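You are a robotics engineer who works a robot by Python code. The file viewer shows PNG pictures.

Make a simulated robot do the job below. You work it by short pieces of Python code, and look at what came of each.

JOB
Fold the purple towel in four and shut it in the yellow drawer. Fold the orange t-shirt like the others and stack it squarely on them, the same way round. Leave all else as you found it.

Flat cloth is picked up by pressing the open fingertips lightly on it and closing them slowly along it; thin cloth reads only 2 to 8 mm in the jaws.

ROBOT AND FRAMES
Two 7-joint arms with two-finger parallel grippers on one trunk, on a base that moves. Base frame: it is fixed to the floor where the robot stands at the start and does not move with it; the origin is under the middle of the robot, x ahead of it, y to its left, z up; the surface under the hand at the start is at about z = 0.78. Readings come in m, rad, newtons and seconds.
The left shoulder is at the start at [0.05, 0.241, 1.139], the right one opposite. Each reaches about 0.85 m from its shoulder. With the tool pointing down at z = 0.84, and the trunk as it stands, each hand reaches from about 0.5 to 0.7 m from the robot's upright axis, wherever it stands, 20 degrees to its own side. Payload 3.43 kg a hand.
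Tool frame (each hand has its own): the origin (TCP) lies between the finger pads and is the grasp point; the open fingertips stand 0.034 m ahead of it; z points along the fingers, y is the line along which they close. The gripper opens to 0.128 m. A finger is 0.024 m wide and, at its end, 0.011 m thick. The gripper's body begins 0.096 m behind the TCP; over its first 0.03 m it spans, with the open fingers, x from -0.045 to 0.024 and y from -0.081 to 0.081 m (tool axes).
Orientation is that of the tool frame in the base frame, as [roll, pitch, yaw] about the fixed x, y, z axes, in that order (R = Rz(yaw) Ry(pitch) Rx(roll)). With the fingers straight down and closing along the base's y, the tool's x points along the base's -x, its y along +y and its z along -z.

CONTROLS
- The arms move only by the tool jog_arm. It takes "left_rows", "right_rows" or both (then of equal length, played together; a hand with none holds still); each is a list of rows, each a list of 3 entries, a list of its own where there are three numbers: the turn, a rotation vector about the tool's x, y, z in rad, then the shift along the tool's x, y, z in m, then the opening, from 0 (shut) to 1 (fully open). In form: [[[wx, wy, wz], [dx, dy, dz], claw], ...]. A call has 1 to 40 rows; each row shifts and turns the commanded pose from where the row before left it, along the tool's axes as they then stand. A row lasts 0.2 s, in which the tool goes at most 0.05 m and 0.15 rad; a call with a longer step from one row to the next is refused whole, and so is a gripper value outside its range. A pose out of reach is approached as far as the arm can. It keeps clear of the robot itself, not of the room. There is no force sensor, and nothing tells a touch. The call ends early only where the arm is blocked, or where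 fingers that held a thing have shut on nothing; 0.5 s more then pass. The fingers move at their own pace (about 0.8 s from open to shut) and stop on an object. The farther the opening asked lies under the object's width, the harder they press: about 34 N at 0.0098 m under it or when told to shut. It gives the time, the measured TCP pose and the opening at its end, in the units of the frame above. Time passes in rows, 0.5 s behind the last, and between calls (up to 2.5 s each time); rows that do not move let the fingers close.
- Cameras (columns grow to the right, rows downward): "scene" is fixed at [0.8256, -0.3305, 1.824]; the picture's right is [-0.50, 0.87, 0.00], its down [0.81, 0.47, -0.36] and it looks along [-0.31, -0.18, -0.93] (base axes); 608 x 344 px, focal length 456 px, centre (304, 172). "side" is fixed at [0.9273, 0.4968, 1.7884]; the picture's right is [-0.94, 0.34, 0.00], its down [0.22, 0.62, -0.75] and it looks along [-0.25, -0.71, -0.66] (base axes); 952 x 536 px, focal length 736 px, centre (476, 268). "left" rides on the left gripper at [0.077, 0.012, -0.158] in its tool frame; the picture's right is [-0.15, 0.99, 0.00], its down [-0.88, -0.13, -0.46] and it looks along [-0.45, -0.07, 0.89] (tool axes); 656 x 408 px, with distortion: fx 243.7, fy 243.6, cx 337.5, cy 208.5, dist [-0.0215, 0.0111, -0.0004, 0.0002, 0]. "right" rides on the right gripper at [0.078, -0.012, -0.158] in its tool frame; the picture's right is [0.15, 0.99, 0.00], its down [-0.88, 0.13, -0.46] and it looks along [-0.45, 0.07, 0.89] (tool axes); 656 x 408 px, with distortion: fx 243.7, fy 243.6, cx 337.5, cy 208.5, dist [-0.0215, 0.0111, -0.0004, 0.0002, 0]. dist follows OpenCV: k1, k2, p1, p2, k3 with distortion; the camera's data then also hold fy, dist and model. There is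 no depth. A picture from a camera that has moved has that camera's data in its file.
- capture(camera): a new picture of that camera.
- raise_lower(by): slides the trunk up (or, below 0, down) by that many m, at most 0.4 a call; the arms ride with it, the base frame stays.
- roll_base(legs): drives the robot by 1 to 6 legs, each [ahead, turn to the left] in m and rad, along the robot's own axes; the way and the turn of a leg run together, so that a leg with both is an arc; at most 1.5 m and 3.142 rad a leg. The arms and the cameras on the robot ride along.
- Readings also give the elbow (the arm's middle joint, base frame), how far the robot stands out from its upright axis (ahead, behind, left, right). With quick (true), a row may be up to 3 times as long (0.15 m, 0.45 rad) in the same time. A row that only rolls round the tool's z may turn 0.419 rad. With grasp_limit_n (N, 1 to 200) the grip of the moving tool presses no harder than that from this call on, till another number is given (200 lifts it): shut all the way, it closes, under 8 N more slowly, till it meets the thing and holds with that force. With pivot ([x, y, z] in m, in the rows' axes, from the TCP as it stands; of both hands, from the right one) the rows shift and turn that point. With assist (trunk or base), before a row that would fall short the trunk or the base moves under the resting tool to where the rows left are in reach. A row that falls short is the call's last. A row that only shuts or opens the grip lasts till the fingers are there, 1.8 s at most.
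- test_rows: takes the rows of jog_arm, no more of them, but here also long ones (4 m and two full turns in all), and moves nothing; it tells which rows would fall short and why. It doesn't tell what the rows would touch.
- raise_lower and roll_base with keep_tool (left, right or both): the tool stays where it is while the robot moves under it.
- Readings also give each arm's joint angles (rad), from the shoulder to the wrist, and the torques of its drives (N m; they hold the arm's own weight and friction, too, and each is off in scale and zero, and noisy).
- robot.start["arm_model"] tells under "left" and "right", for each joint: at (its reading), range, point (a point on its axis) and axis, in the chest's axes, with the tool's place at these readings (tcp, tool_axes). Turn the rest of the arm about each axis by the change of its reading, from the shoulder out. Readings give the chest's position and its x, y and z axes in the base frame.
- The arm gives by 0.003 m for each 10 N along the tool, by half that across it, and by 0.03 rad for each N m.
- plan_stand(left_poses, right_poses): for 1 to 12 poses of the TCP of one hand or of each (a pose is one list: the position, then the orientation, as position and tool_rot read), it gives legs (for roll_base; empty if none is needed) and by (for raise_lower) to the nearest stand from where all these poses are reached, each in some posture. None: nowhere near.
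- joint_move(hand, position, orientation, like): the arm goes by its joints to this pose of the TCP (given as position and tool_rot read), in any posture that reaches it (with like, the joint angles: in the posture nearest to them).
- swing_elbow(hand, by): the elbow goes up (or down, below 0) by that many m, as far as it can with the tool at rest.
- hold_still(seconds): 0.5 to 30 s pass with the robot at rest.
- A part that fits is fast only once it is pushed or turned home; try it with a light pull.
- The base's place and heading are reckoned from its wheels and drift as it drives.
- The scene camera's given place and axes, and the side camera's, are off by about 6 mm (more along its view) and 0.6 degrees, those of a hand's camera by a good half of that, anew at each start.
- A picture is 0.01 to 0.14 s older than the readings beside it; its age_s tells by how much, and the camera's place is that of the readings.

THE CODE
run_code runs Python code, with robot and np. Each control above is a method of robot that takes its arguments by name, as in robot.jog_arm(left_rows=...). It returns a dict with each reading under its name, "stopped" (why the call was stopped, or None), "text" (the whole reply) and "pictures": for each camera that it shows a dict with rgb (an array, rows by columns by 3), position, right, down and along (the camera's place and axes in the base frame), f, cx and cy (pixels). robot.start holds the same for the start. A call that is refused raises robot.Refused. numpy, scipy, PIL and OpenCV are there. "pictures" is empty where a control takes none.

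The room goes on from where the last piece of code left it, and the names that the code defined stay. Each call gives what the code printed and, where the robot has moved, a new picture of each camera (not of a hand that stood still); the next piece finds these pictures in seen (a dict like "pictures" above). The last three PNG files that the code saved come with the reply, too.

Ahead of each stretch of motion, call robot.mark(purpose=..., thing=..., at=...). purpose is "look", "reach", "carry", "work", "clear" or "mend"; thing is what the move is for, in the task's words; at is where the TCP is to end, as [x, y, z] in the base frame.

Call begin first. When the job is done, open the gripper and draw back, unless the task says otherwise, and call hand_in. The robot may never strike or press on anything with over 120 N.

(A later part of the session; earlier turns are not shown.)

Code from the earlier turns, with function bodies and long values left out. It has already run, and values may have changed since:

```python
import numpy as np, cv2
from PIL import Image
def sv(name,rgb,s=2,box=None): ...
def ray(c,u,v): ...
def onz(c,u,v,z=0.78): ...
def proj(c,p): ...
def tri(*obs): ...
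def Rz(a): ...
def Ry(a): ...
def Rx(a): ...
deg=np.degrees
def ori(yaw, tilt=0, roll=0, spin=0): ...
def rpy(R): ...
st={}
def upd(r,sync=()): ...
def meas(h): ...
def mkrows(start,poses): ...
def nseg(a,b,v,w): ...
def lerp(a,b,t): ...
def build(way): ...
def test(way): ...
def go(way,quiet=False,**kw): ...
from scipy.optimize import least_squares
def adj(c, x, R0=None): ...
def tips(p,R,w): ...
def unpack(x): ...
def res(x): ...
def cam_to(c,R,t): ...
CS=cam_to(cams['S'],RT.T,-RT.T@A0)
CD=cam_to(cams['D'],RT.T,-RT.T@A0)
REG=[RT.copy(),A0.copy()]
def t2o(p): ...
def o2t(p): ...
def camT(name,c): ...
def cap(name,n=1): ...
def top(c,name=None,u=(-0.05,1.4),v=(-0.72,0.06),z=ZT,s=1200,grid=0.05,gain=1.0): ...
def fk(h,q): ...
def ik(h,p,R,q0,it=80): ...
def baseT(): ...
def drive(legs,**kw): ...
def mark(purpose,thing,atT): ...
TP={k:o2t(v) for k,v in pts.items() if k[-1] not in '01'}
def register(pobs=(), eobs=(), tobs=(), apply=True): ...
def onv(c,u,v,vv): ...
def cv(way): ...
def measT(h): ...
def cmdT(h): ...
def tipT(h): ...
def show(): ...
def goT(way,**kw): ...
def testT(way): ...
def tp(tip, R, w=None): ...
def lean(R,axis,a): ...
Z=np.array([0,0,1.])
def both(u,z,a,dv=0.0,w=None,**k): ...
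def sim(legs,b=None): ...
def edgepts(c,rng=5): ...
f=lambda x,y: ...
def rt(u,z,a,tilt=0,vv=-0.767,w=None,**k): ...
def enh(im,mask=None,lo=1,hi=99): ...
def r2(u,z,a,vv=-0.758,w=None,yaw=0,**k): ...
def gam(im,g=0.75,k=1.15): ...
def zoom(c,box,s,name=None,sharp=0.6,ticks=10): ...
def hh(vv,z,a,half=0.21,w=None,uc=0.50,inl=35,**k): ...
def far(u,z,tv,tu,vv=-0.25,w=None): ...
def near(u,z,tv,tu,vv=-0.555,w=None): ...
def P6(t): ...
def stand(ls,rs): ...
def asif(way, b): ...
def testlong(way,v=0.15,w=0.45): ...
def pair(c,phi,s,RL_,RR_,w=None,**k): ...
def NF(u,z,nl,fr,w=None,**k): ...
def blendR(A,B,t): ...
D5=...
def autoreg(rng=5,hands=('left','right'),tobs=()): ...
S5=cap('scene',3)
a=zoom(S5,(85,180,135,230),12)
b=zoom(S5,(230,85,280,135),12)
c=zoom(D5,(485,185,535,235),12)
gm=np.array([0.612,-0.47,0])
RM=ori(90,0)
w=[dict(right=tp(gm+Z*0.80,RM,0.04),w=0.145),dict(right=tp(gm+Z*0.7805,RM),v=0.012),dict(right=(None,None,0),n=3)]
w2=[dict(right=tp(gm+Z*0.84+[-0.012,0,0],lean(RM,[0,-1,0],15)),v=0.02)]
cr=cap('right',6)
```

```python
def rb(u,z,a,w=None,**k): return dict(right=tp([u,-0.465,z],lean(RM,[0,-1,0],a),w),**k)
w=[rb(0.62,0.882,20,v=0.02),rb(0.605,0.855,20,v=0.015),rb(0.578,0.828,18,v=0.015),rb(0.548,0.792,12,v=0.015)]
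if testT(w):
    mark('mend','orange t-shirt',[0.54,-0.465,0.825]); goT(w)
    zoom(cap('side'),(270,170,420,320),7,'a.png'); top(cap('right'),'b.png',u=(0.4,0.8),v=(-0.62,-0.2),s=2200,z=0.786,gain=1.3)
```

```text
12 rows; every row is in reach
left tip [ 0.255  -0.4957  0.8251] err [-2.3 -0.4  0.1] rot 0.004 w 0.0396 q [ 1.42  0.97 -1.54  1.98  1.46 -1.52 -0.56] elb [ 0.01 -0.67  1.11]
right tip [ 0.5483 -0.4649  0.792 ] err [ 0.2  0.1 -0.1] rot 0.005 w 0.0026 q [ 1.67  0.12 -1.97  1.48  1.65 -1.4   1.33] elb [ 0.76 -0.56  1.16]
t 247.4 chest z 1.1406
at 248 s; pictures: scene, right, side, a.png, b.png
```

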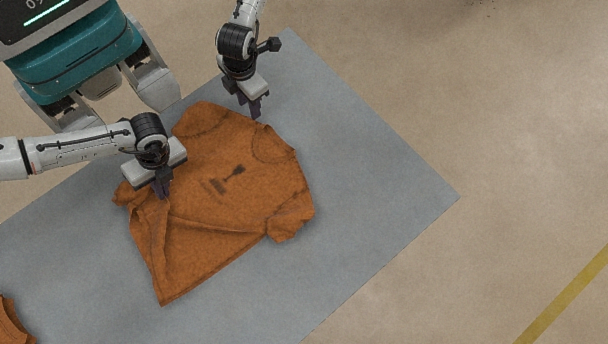

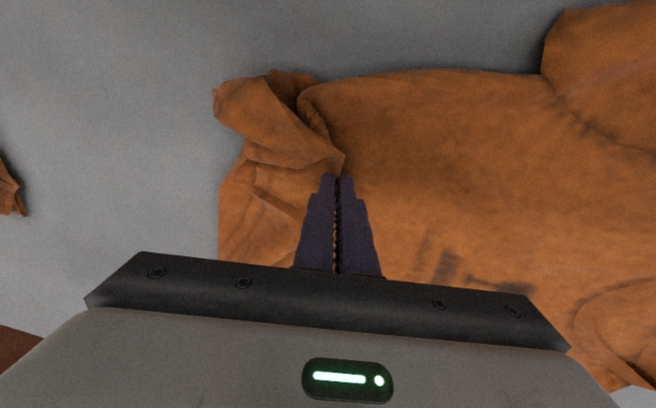

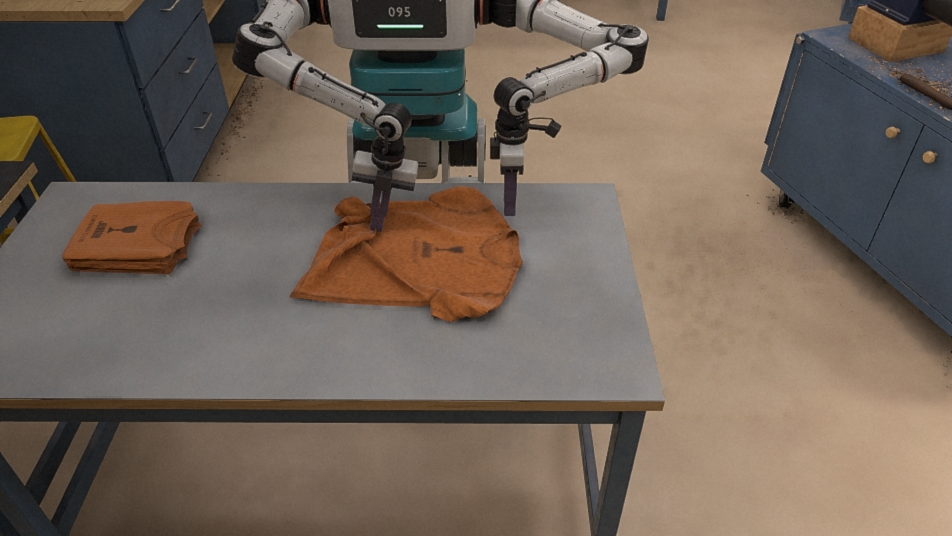

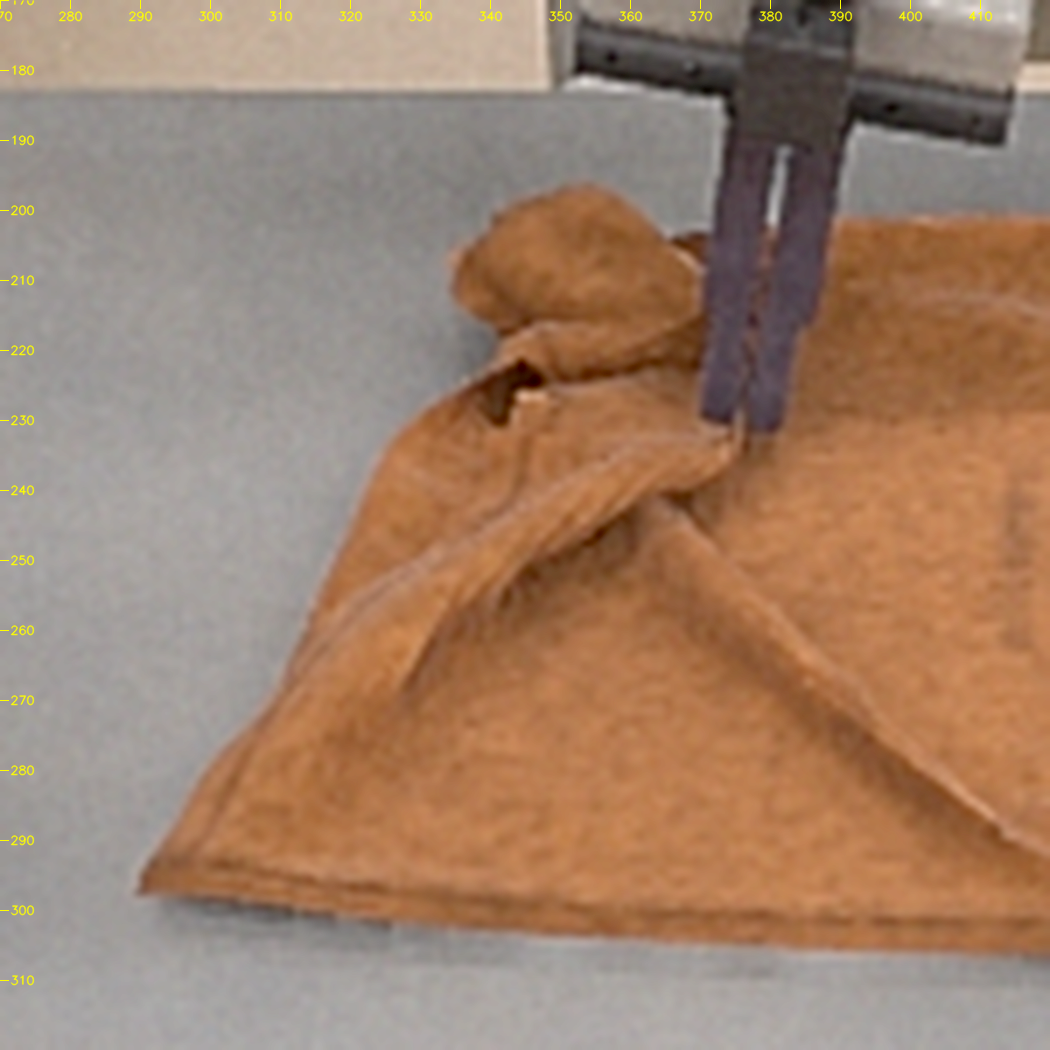

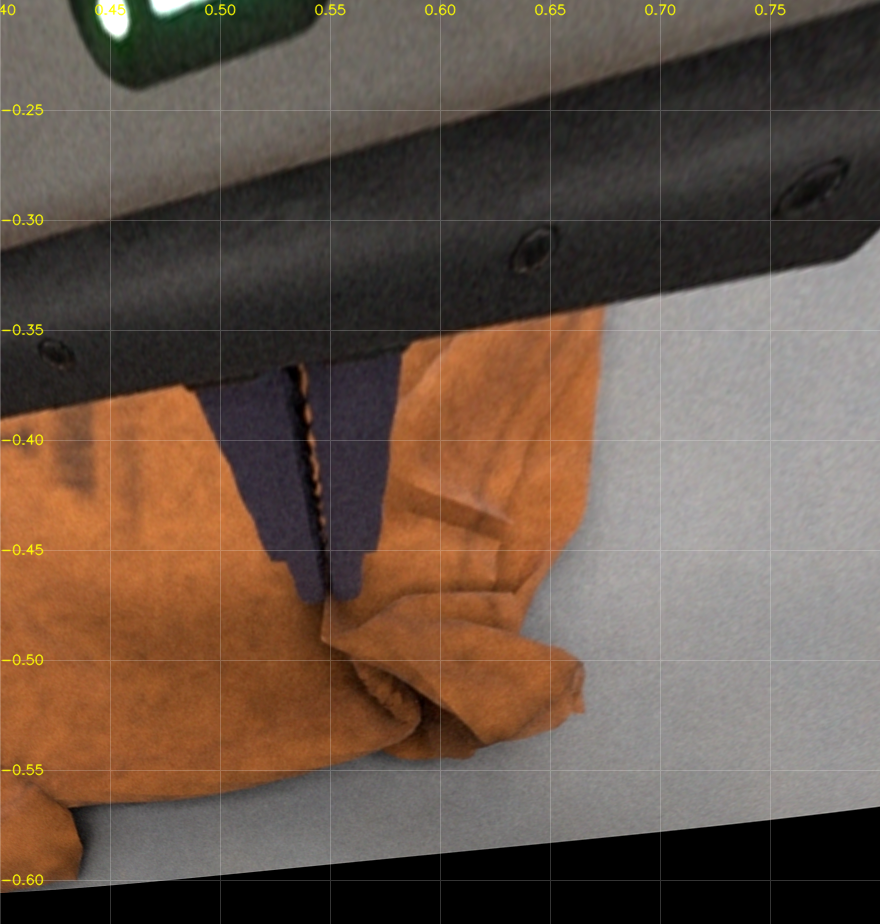

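```python
show()
CS=cap('scene',3); CD=cap('side',3)
top(CS,'a.png',u=(0.15,0.85),v=(-0.70,-0.10),z=0.783,s=1400,grid=0.05)
top(CD,'b.png',u=(0.15,0.85),v=(-0.70,-0.10),z=0.783,s=1400,grid=0.05)
CR=cap('right',3)
sv(CR,'c.png') if False else None
import inspect
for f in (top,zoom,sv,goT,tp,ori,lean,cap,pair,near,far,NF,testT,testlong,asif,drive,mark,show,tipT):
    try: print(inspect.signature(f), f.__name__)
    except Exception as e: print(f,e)
```

```text
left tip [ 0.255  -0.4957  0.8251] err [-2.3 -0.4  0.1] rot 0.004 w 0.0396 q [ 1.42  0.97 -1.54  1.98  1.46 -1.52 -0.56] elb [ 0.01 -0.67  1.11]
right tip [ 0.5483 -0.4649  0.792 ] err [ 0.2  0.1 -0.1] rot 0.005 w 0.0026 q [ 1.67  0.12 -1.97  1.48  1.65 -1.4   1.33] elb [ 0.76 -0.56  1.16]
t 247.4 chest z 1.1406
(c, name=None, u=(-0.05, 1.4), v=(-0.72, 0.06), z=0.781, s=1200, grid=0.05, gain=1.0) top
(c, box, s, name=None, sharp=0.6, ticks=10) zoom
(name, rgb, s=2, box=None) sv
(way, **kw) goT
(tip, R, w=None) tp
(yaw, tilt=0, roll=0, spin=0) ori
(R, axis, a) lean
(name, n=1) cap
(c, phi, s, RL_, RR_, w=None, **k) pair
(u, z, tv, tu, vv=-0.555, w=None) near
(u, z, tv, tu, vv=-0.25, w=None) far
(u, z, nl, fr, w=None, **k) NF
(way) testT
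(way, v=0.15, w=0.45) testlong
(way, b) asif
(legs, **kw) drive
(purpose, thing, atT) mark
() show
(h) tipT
at 248 s; pictures: a.png, b.png
```

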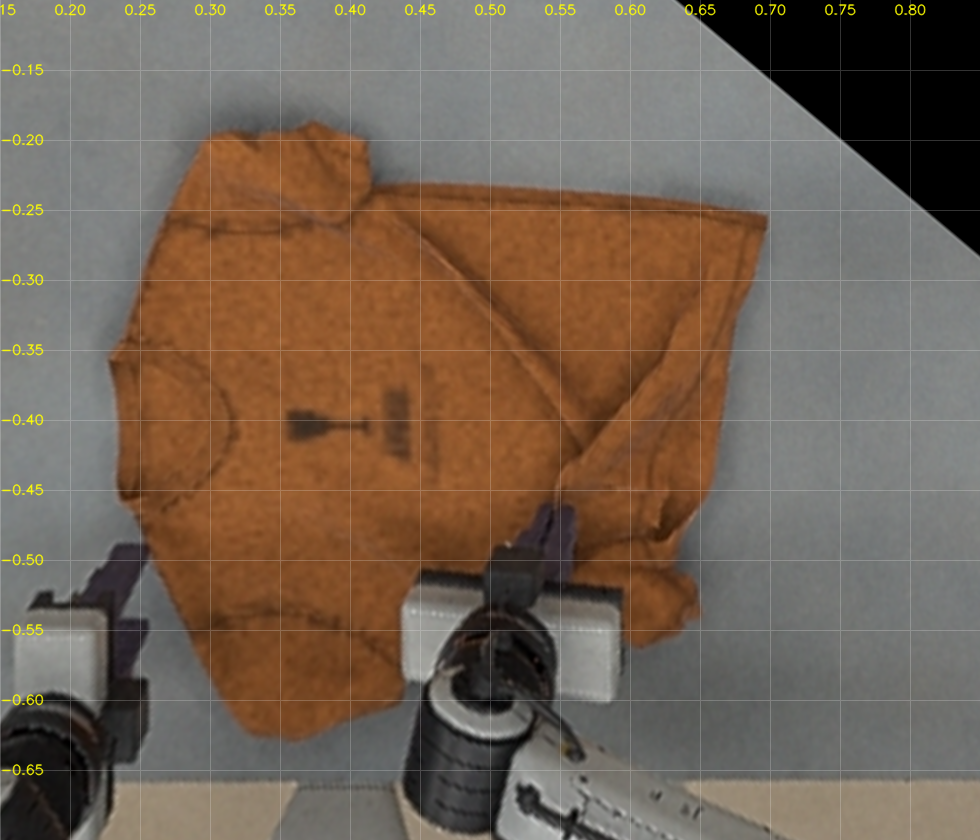

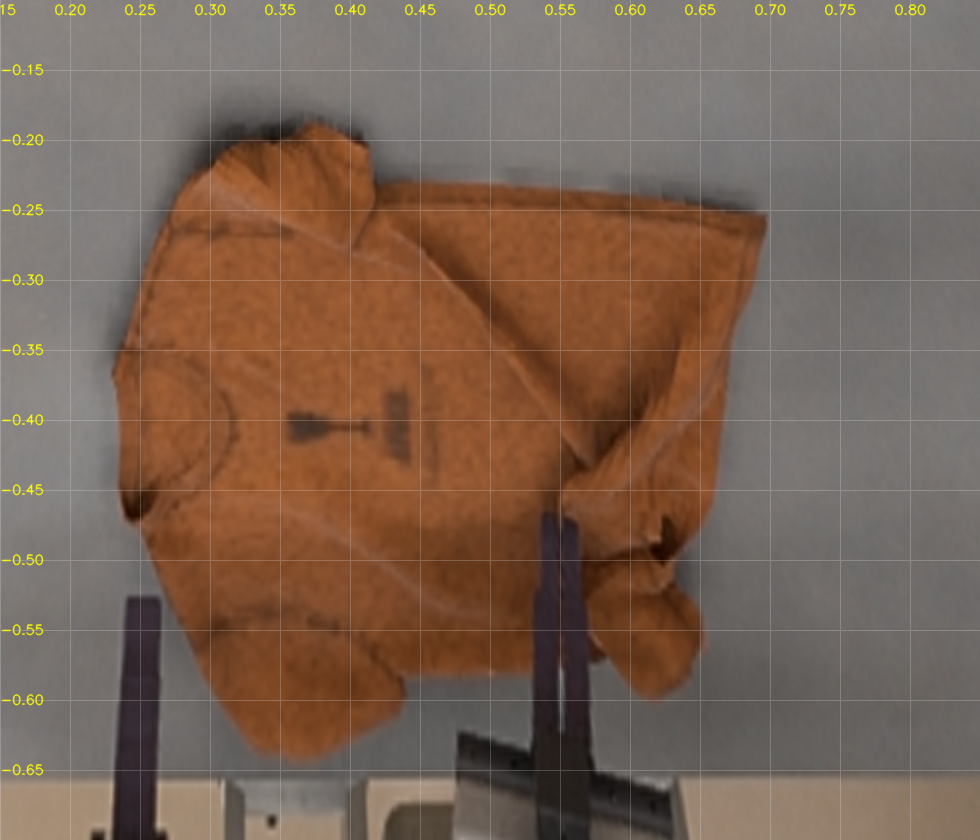

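```python
CR=cap('right',3); CL=cap('left',3)
sv('a.png',CR['rgb'],2)
sv('b.png',CL['rgb'],2)
p=proj(CD,np.array([0.58,-0.47,0.79]))
print(p)
p=np.array(p).ravel()
zoom(CD,(int(p[0]-110),int(p[1]-80),int(p[0]+110),int(p[1]+80)),5,'c.png')
```

```text
[[361.5604 228.1146]]
at 248 s; pictures: a.png, b.png, c.png
```

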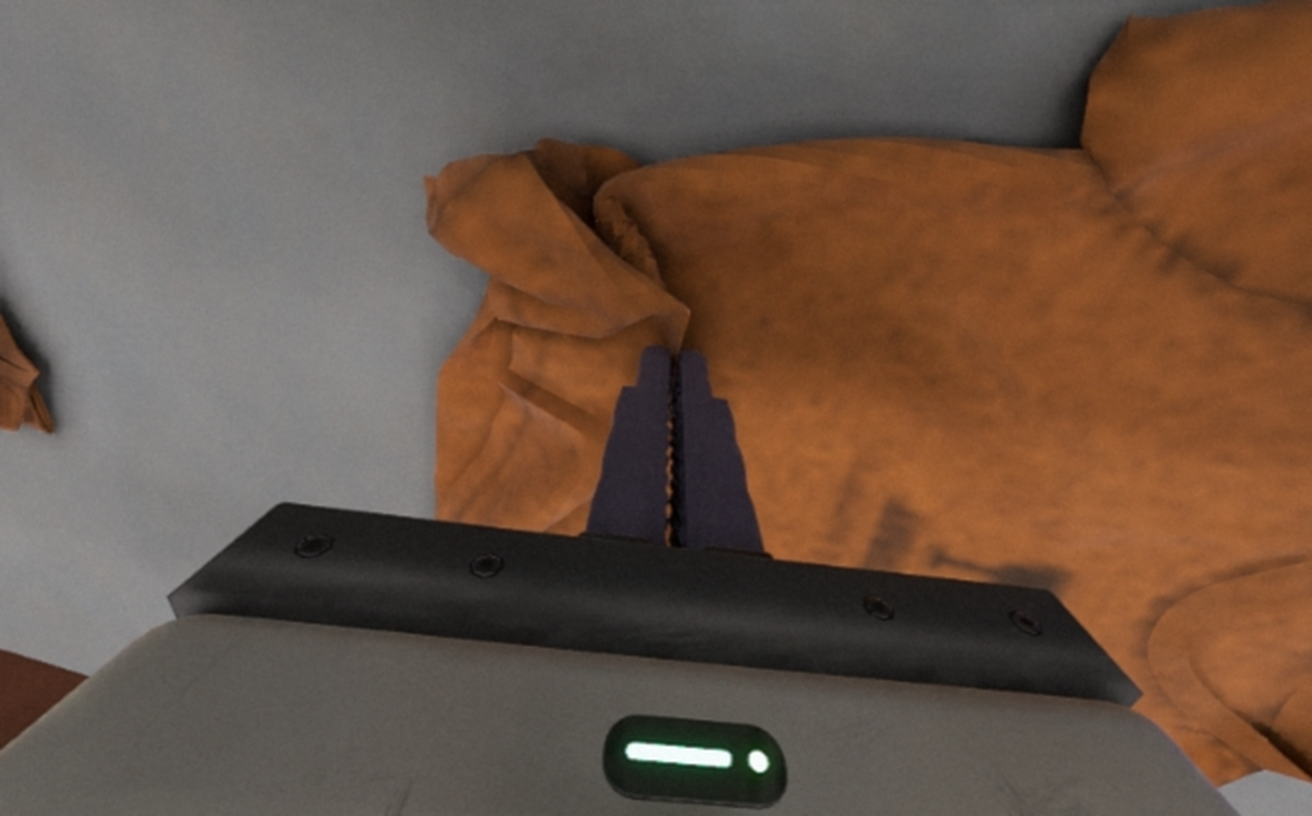

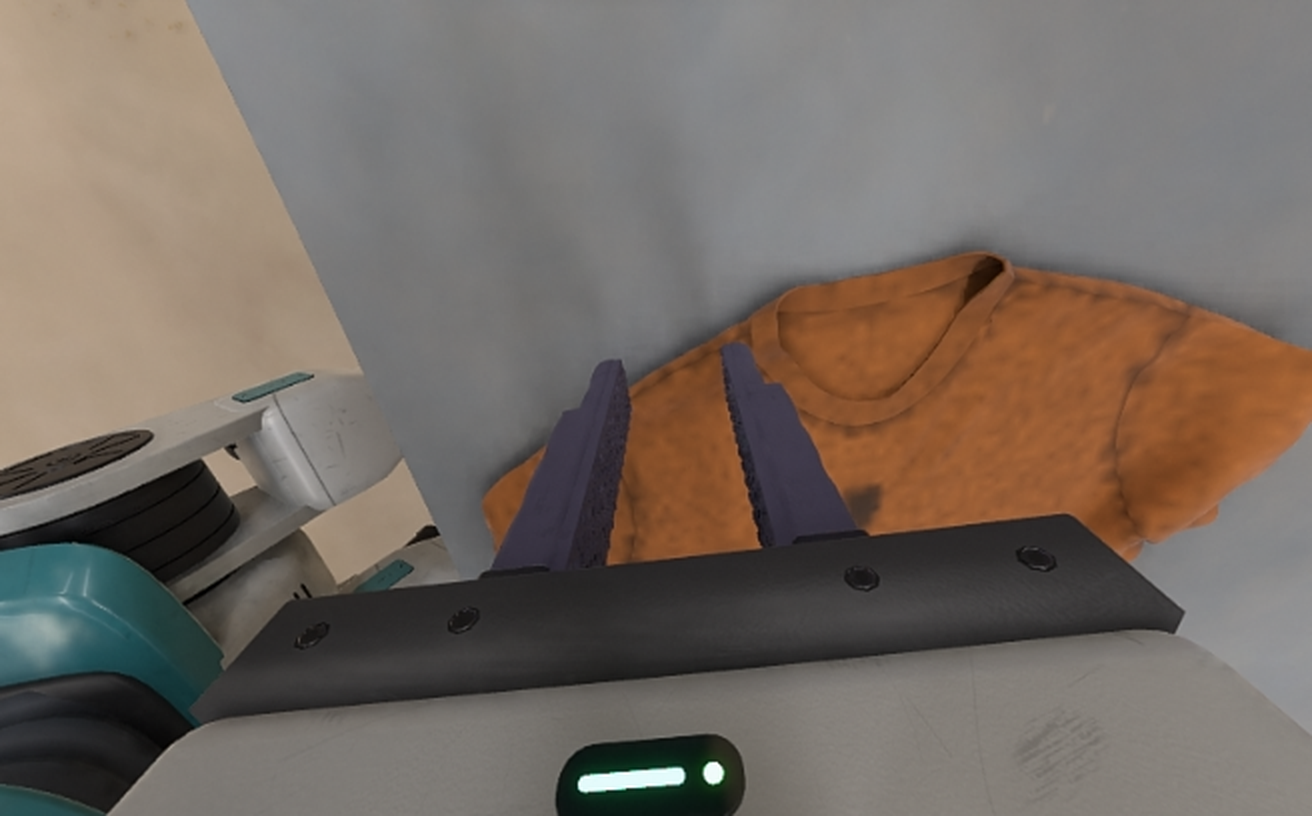

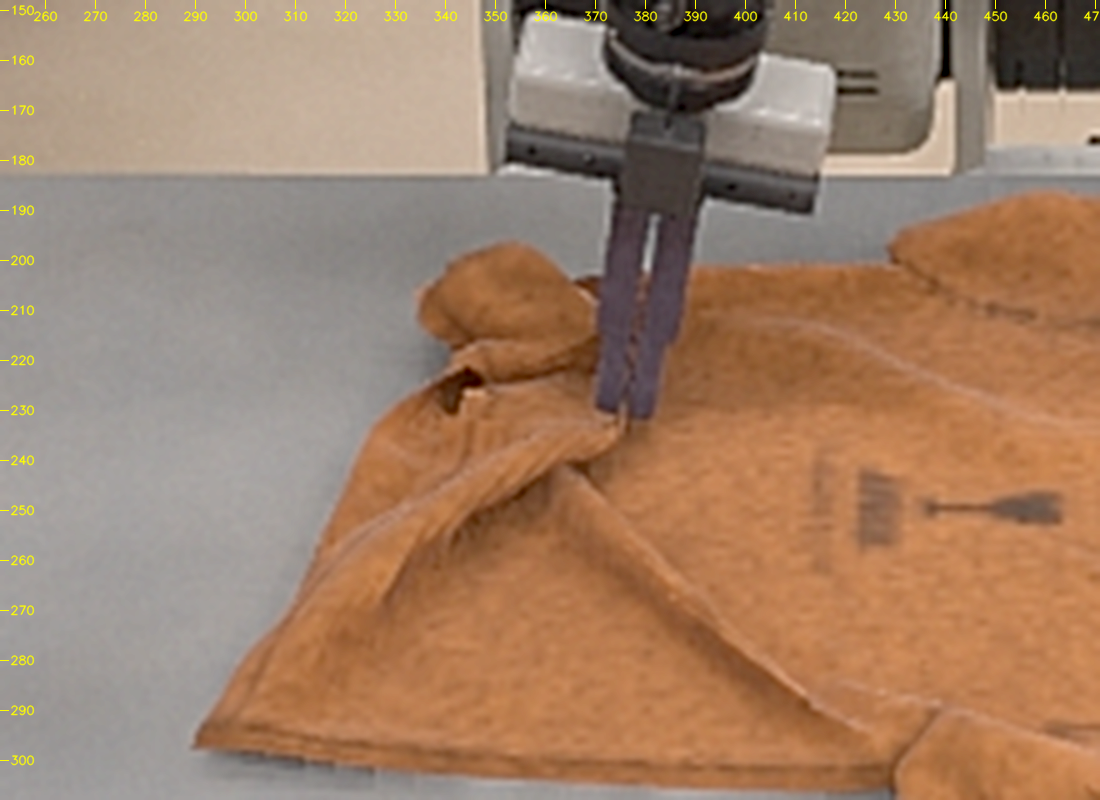

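```python
CR=cap('right',8); CS=cap('scene',8); CD=cap('side',8)
def bright(c,g=1.5,gam=0.8):
    d=dict(c); d['rgb']=np.clip(255*(np.asarray(c['rgb'],float)/255*g)**gam,0,255).astype(np.uint8); return d
zoom(bright(CR),(195,55,365,275),5,'a.png')
p=np.array(proj(CS,np.array([0.63,-0.50,0.79]))).ravel()
zoom(bright(CS,1.3),(int(p[0]-45),int(p[1]-40),int(p[0]+55),int(p[1]+40)),11,'b.png')
zoom(bright(CD,1.0,1.0),(310,185,400,260),12,'c.png')
for f in (near,far):
    P,R,g=f(0.5,0.8,0,0); print(f.__name__,P,np.round(R,2))
    P,R,g=f(0.5,0.8,30,20); print(f.__name__,P,np.round(R,2))
```

```text
near [ 0.5   -0.555  0.834] [[-0. -1.  0.]
 [-1.  0.  0.]
 [ 0.  0. -1.]]
near [ 0.5101 -0.572   0.8277] [[-0.17 -0.94 -0.3 ]
 [-0.87  0.    0.5 ]
 [-0.47  0.34 -0.81]]
far [ 0.5   -0.25   0.834] [[-0. -1.  0.]
 [-1.  0.  0.]
 [ 0.  0. -1.]]
far [ 0.5101 -0.267   0.8277] [[-0.17 -0.94 -0.3 ]
 [-0.87  0.    0.5 ]
 [-0.47  0.34 -0.81]]
at 248 s; pictures: a.png, b.png, c.png
```

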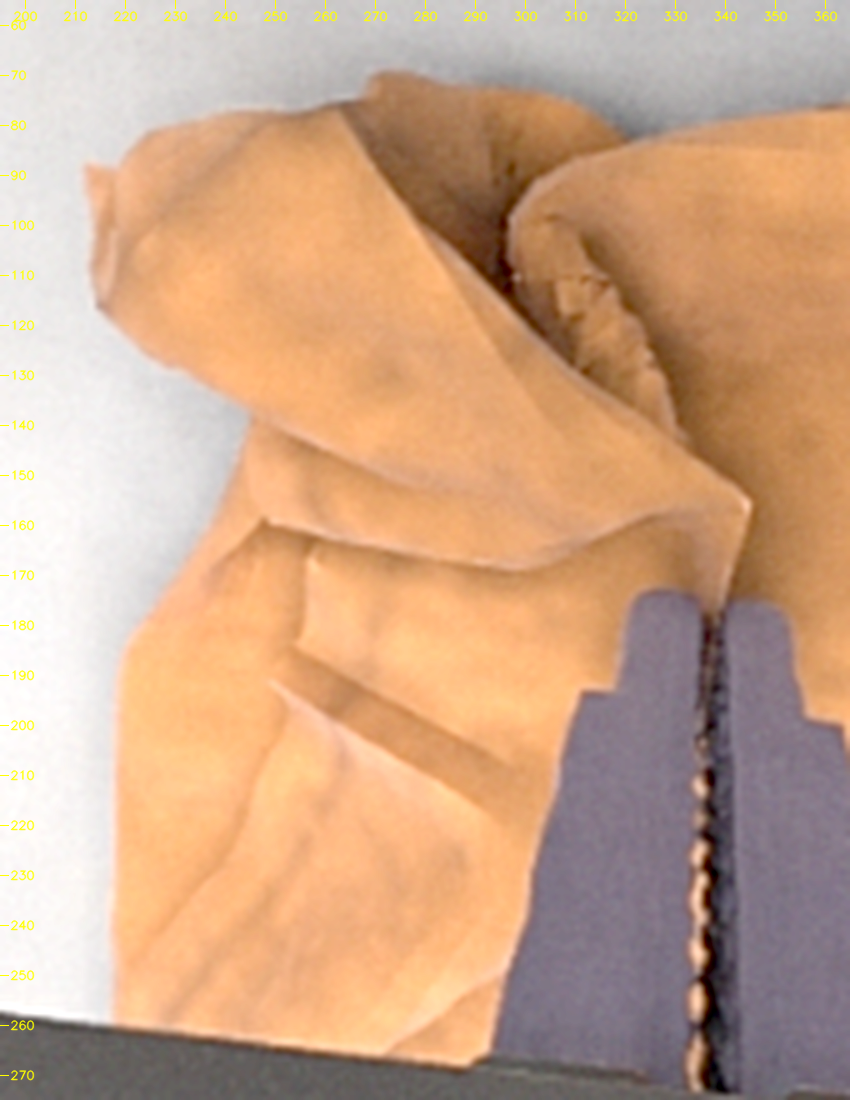

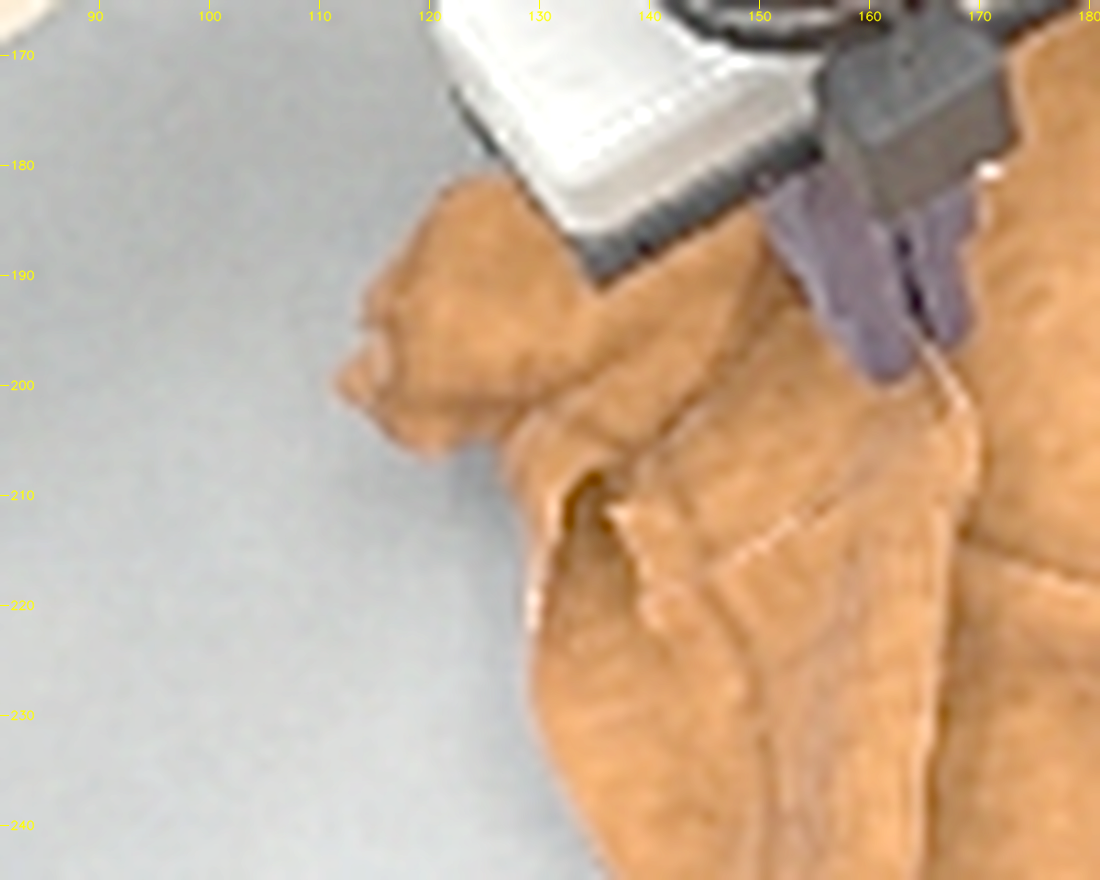

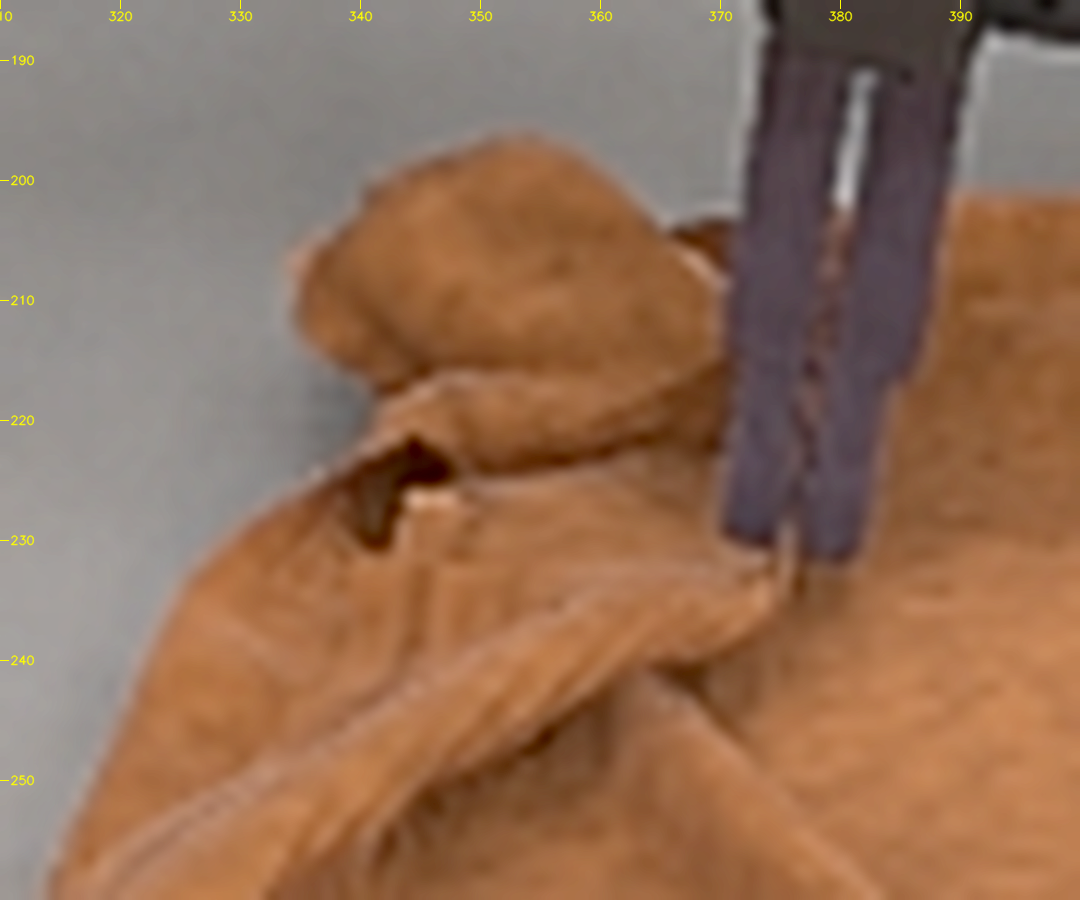

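```python
print('tip',tri((CR,213,95),(CS,112,200),(CD,335,209)))
print('top',tri((CR,262,78),(CS,125,181),(CD,353,197)))
print('hem opening',tri((CR,250,160),(CS,134,208),(CD,345,222)))
for p in [(269,71),(300,73),(320,83),(297,98),(220,185),(218,255),(245,140),(400,75),(540,75)]:
    print(p,np.round(onz(CR,p[0],p[1],0.785),3))
top(bright(CR,1.3),'a.png',u=(0.42,0.76),v=(-0.64,-0.38),z=0.785,s=3200,grid=0.02)
print(baseT())
```

```text
tip (array([ 0.646 , -0.5223,  0.8074]), [0.002521951521021804, 0.0029990070965847876, 0.003741948691389345])
top (array([ 0.6   , -0.5375,  0.8255]), [0.0009483530667473267, 0.004148196720700678, 0.0038428646924793196])
hem opening (array([ 0.6179, -0.4763,  0.8043]), [0.0027885970833697107, 0.0009111199940311423, 0.0028612631059662195])
(269, 71) [ 0.615 -0.543  0.785]
(300, 73) [ 0.59  -0.545  0.785]
(320, 83) [ 0.574 -0.541  0.785]
(297, 98) [ 0.591 -0.528  0.785]
(220, 185) [ 0.665 -0.436  0.785]
(218, 255) [ 0.674 -0.346  0.785]
(245, 140) [ 0.637 -0.486  0.785]
(400, 75) [ 0.517 -0.554  0.785]
(540, 75) [ 0.431 -0.567  0.785]
(np.float64(0.4937057345956747), np.float64(-0.9158288079541945), np.float64(1.5673015990935344))
at 248 s; pictures: a.png
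```

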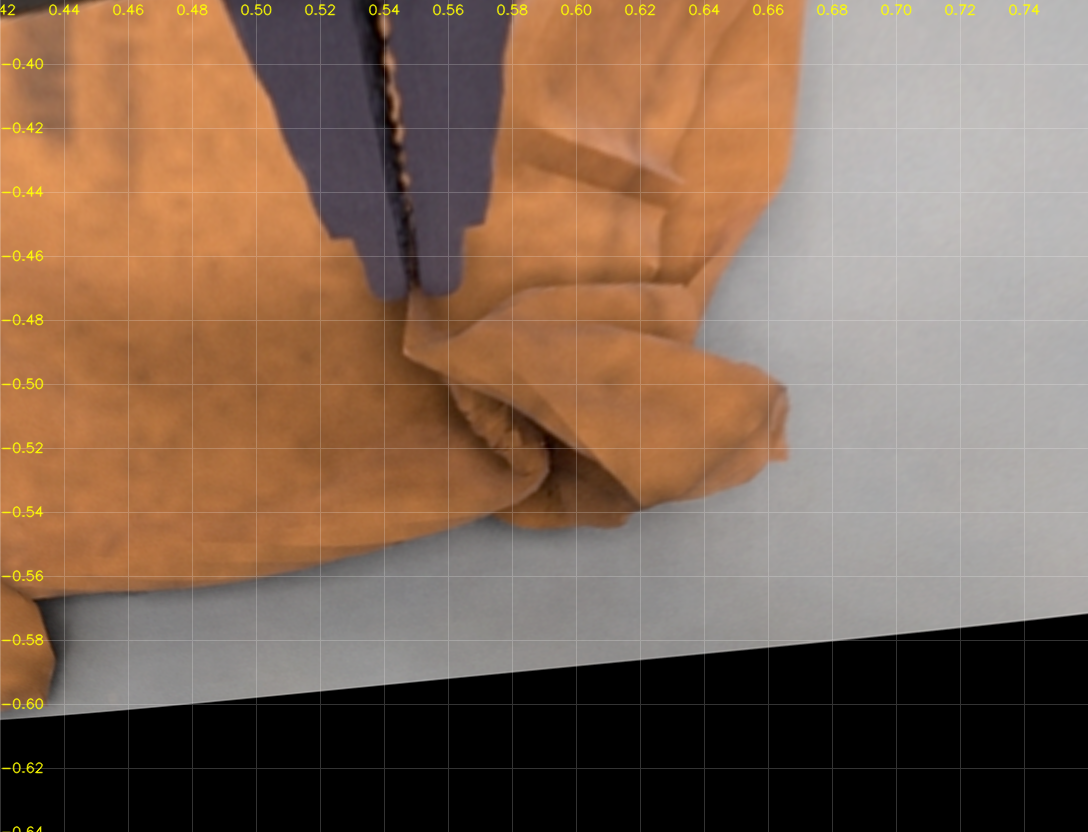

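```python
R0=ori(90)
way=[dict(right=tp([0.585,-0.472,0.815],lean(R0,[0,-1,0],6)),v=0.025),
     dict(right=tp([0.635,-0.480,0.812],R0),v=0.025),
     dict(right=tp([0.655,-0.484,0.797],R0),v=0.02)]
if testT(way):
    mark('mend','orange t-shirt',[0.655,-0.484,0.831])
    goT(way)
CR=cap('right',3); CS=cap('scene',3); CD=cap('side',3)
top(CD,'a.png',u=(0.15,0.85),v=(-0.70,-0.10),z=0.783,s=1400,grid=0.05)
sv('b.png',bright(CR,1.3)['rgb'],2)
top(CS,'c.png',u=(0.15,0.85),v=(-0.70,-0.10),z=0.783,s=1400,grid=0.05)
```

```text
7 rows; every row is in reach
left tip [ 0.2549 -0.4958  0.825 ] err [-2.3 -0.6  0. ] rot 0.004 w 0.0396 q [ 1.42  0.97 -1.54  1.98  1.46 -1.52 -0.56] elb [ 0.01 -0.67  1.11]
right tip [ 0.6556 -0.4839  0.7967] err [ 0.5  0.1 -0.3] rot 0.003 w 0.003 q [ 1.7   0.64 -1.98  1.86  1.58 -1.23  1.19] elb [ 0.91 -0.61  1.17]
t 249.4 chest z 1.1407
at 250 s; pictures: scene, right, side, a.png, b.png, c.png
```

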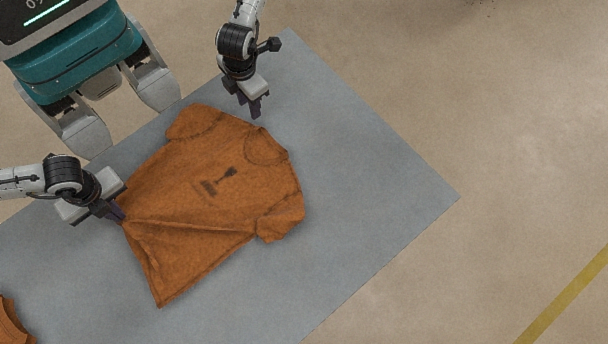

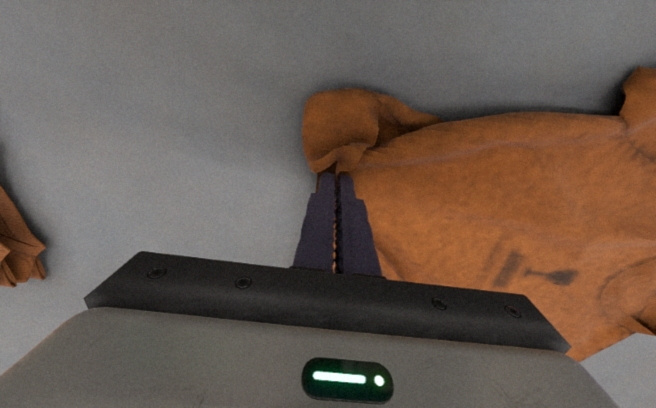

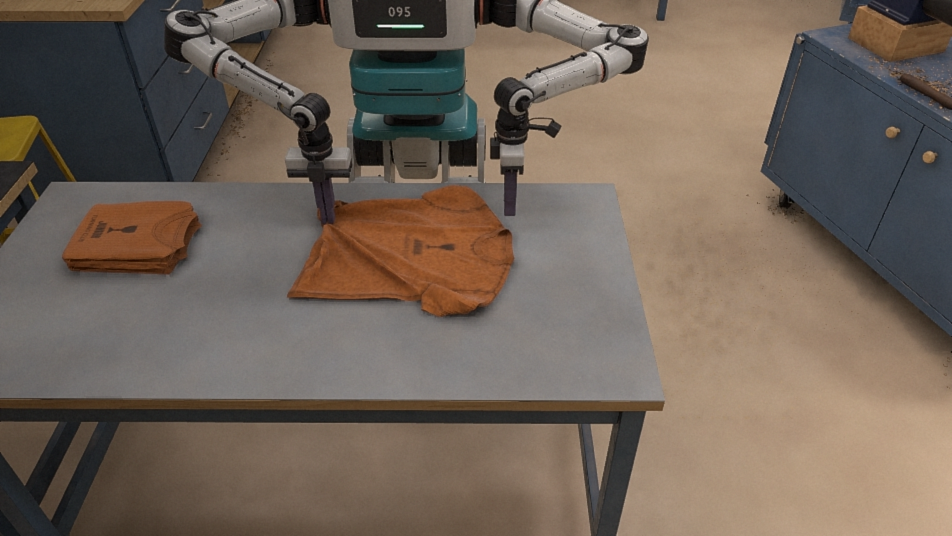

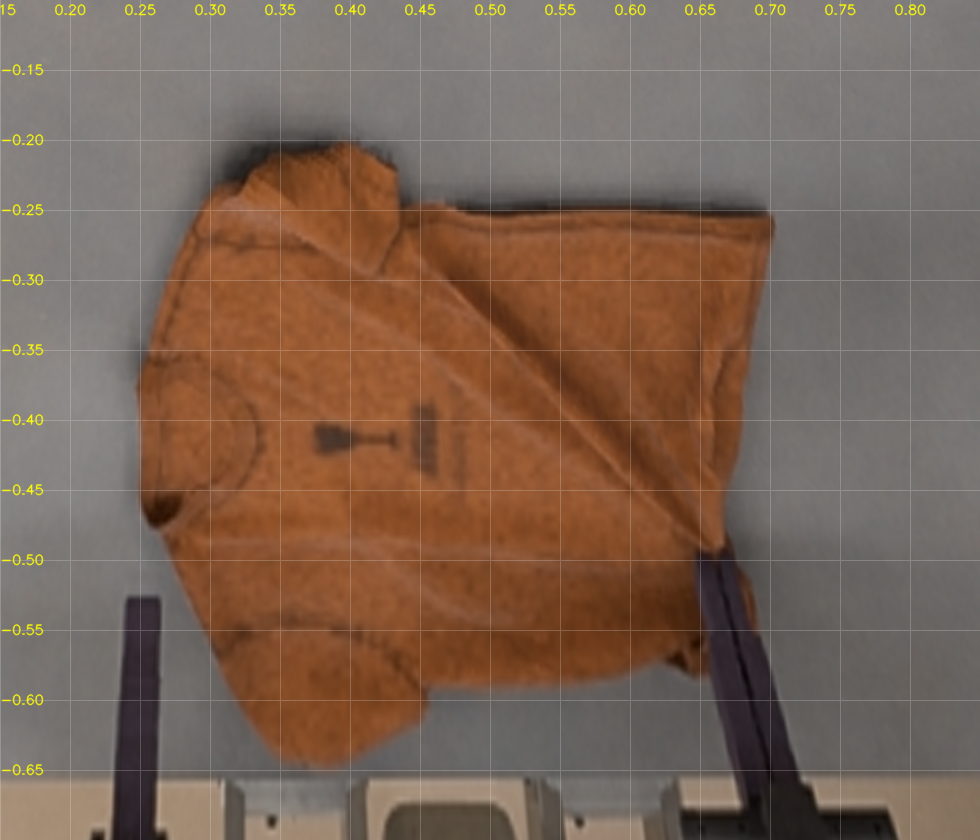

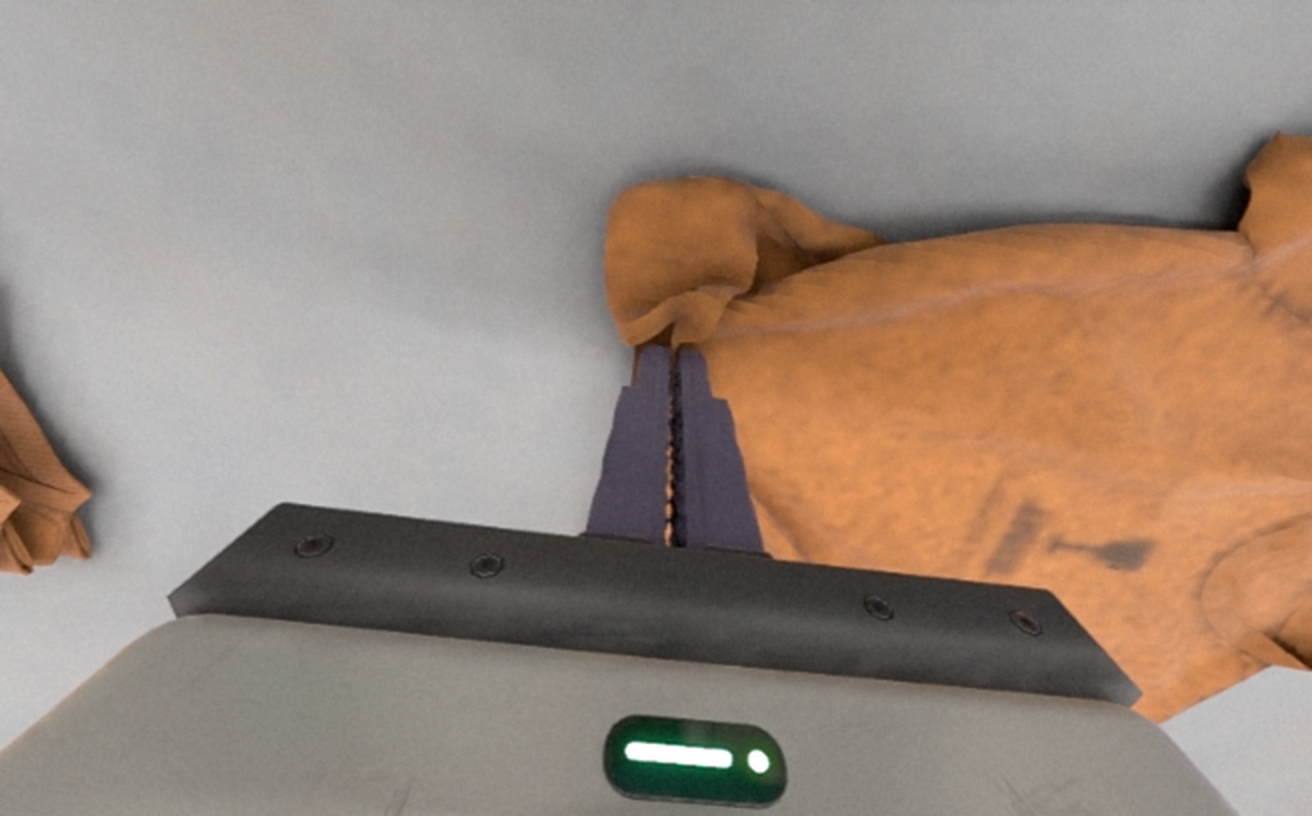

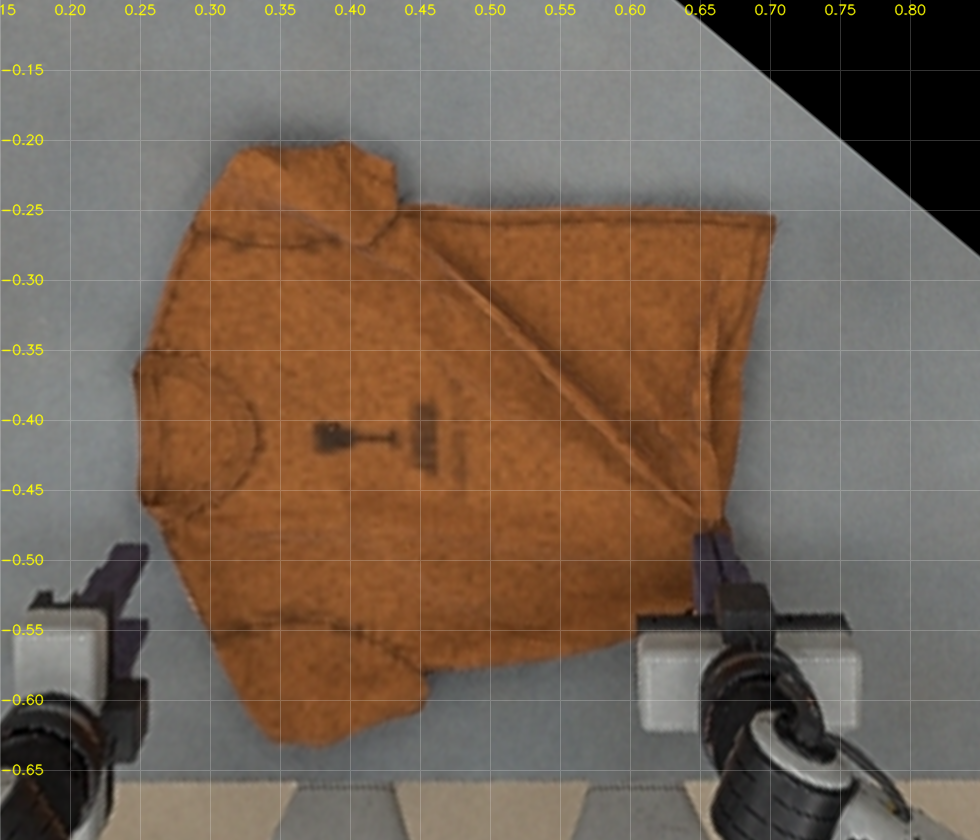

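```python
top(CS,'a.png',u=(0.22,0.50),v=(-0.66,-0.17),z=0.783,s=2000,grid=0.02,gain=1.3)
def OR(tv,tu=0): return near(0.5,0.8,tv,tu)[1]
for tvf,tuf in [(20,10),(30,10),(30,20),(40,20),(35,30)]:
    way=[dict(right=tp([0.64,-0.47,0.85],OR(0,0),0.04),v=0.15,w=0.45),
         dict(right=tp([0.32,-0.27,0.83],OR(tvf,tuf),0.04),left=tp([0.33,-0.553,0.83],OR(0,0),0.04),v=0.1,w=0.3),
         dict(right=tp([0.32,-0.27,0.782],OR(tvf,tuf),0.04),left=tp([0.33,-0.553,0.781],OR(0,0),0.04),v=0.1,w=0.3)]
    print(tvf,tuf,end=': '); testlong(way)
print({k:v for k,v in st.items() if k not in ('pictures','text')} if isinstance(st,dict) else st)
```

```text
20 10: [1, 5, 6] right hand would fall short: row 5, 6 (row 5: the arm would meet the robot's body; short by 0.051 m and 0.052 rad; no clear posture reaches the last pose from here; it does with the base 0.1 m ahead and 0.0 to the left; it does with the tool turned by [0.489, 0.192, 0.052] rad about the base axes; with assist the robot looks for a place from which the rows are in reach)
30 10: [1, 5, 6] right hand would fall short: row 5, 6 (row 5: the arm would meet the robot's body; short by 0.027 m and 0.035 rad; no clear posture reaches the last pose from here; it does with the base 0.1 m ahead and 0.0 to the left; it does with the tool turned by [0.244, 0.087, 0.052] rad about the base axes; with assist the robot looks for a place from which the rows are in reach)
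30 20: [1, 5, 6] every row is in reach
40 20: [1, 5, 6] every row is in reach
35 30: [1, 5, 6] every row is in reach
{'stopped': None, 'time': 249.4, 'left_position': [0.4974, -0.7207, 0.859], 'left_tool_rot': [3.142, 0.004, 2.798], 'left_width': 0.0396, 'left_joint angles': [1.421, 0.974, -1.539, 1.977, 1.457, -1.517, -0.564], 'left_joint torques': [10.28, -0.01, 9.31, 0.15, 0.04, 0.05, -0.26], 'left_elbow': [0.209, -0.805, 1.113], 'right_position': [0.8791, -0.8433, 0.8307], 'right_tool_rot': [-3.14, 0.002, -1.913], 'right_width': 0.003, 'right_joint angles': [1.703, 0.644, -1.977, 1.862, 1.58, -1.23, 1.192], 'right_joint torques': [11.68, 0.27, 6.37, 0.63, -0.13, -0.07, 0.07], 'right_elbow': [1.078, -1.045, 1.167], 'trunk travel left (down, up)': [-0.312, 0.089], 'robot x, y, heading': [0.5824, -1.1964, 1.227], 'stands out': [0.48, 0.28, 0.55, 0.48], 'chest position': [0.5852, -1.1948, 1.1407], 'chest axes': [[0.3393, 0.9407, 0.0], [-0.9407, 0.3393, 0.0], [0.0, -0.0001, 1.0]], 'arm_model': {'left': {'at': [1.65003, 0.14573, -1.45264, 1.49435, 1.64427, -1.70292, 1.36397], 'range': [[-1.15192, 2.96706], [-0.40143, 2.56563], [-2.56563, 2.56563], [0.03491, 2.51327], [-2.86234, 2.86234], [-2.00713, 2.00713], [-3.00197, 3.00197]], 'point': [[0.05, 0.1767, 0.0], [0.05, 0.2411, 0.0], [0.1417, 0.2546, 0.0073], [0.3584, 0.2665, 0.0269], [0.398, 0.1779, 0.0411], [0.4407, -0.0197, 0.0686], [0.4405, -0.0199, 0.0136]], 'axis': [[0.0, -1.0, 0.0], [-0.0792, 0.0, 0.9969], [-0.9863, -0.1451, -0.0783], [0.0957, -0.1167, -0.9885], [-0.2093, 0.9685, -0.1346], [-0.9776, -0.2106, 0.0045], [0.0038, 0.0038, 1.0]], 'slides': [False, False, False, False, False, False, False], 'tcp': [0.4398, -0.0206, -0.1674], 'tool_axes': [[-1.0, -0.0055, 0.0038], [-0.0055, 1.0, -0.0037], [-0.0038, -0.0038, -1.0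]]}, 'right': {'at': [2.73388, 1.52786, -2.38429, 1.83452, 1.70484, -1.8977, 0.31032], 'range': [[-1.15192, 2.96706], [-0.40143, 2.56563], [-2.56563, 2.56563], [0.03491, 2.51327], [-2.86234, 2.86234], [-2.00713, 2.00713], [-3.00197, 3.00197]], 'point': [[0.05, -0.1768, 0.0], [0.05, -0.2412, 0.0], [0.0516, -0.3341, 0.0037], [0.0741, -0.5503, 0.019], [0.1659, -0.5417, 0.0523], [0.35, -0.4828, 0.1175], [0.3499, -0.4828, 0.0625]], 'axis': [[0.0, -1.0, 0.0], [0.918, 0.0, -0.3966], [0.017, -0.9991, 0.0393], [-0.3427, 0.0311, 0.9389], [0.9024, 0.2888, 0.3198], [0.3047, -0.9525, 0.0005], [-0.0012, -0.0009, -1.0]], 'slides': [False, False, False, False, False, False, False], 'tcp': [0.3497, -0.483, -0.1185], 'tool_axes': [[-1.0, 0.0007, 0.0012], [0.0007, 1.0, -0.0009], [-0.0012, -0.0009, -1.0]]}}, "left joints allow a turn about the tool's z of": [2.443, -3.491], "right joints allow a turn about the tool's z of": [1.745, -4.189], 'cut short': 'leg 3'}
at 250 s; pictures: scene, side, a.png
```

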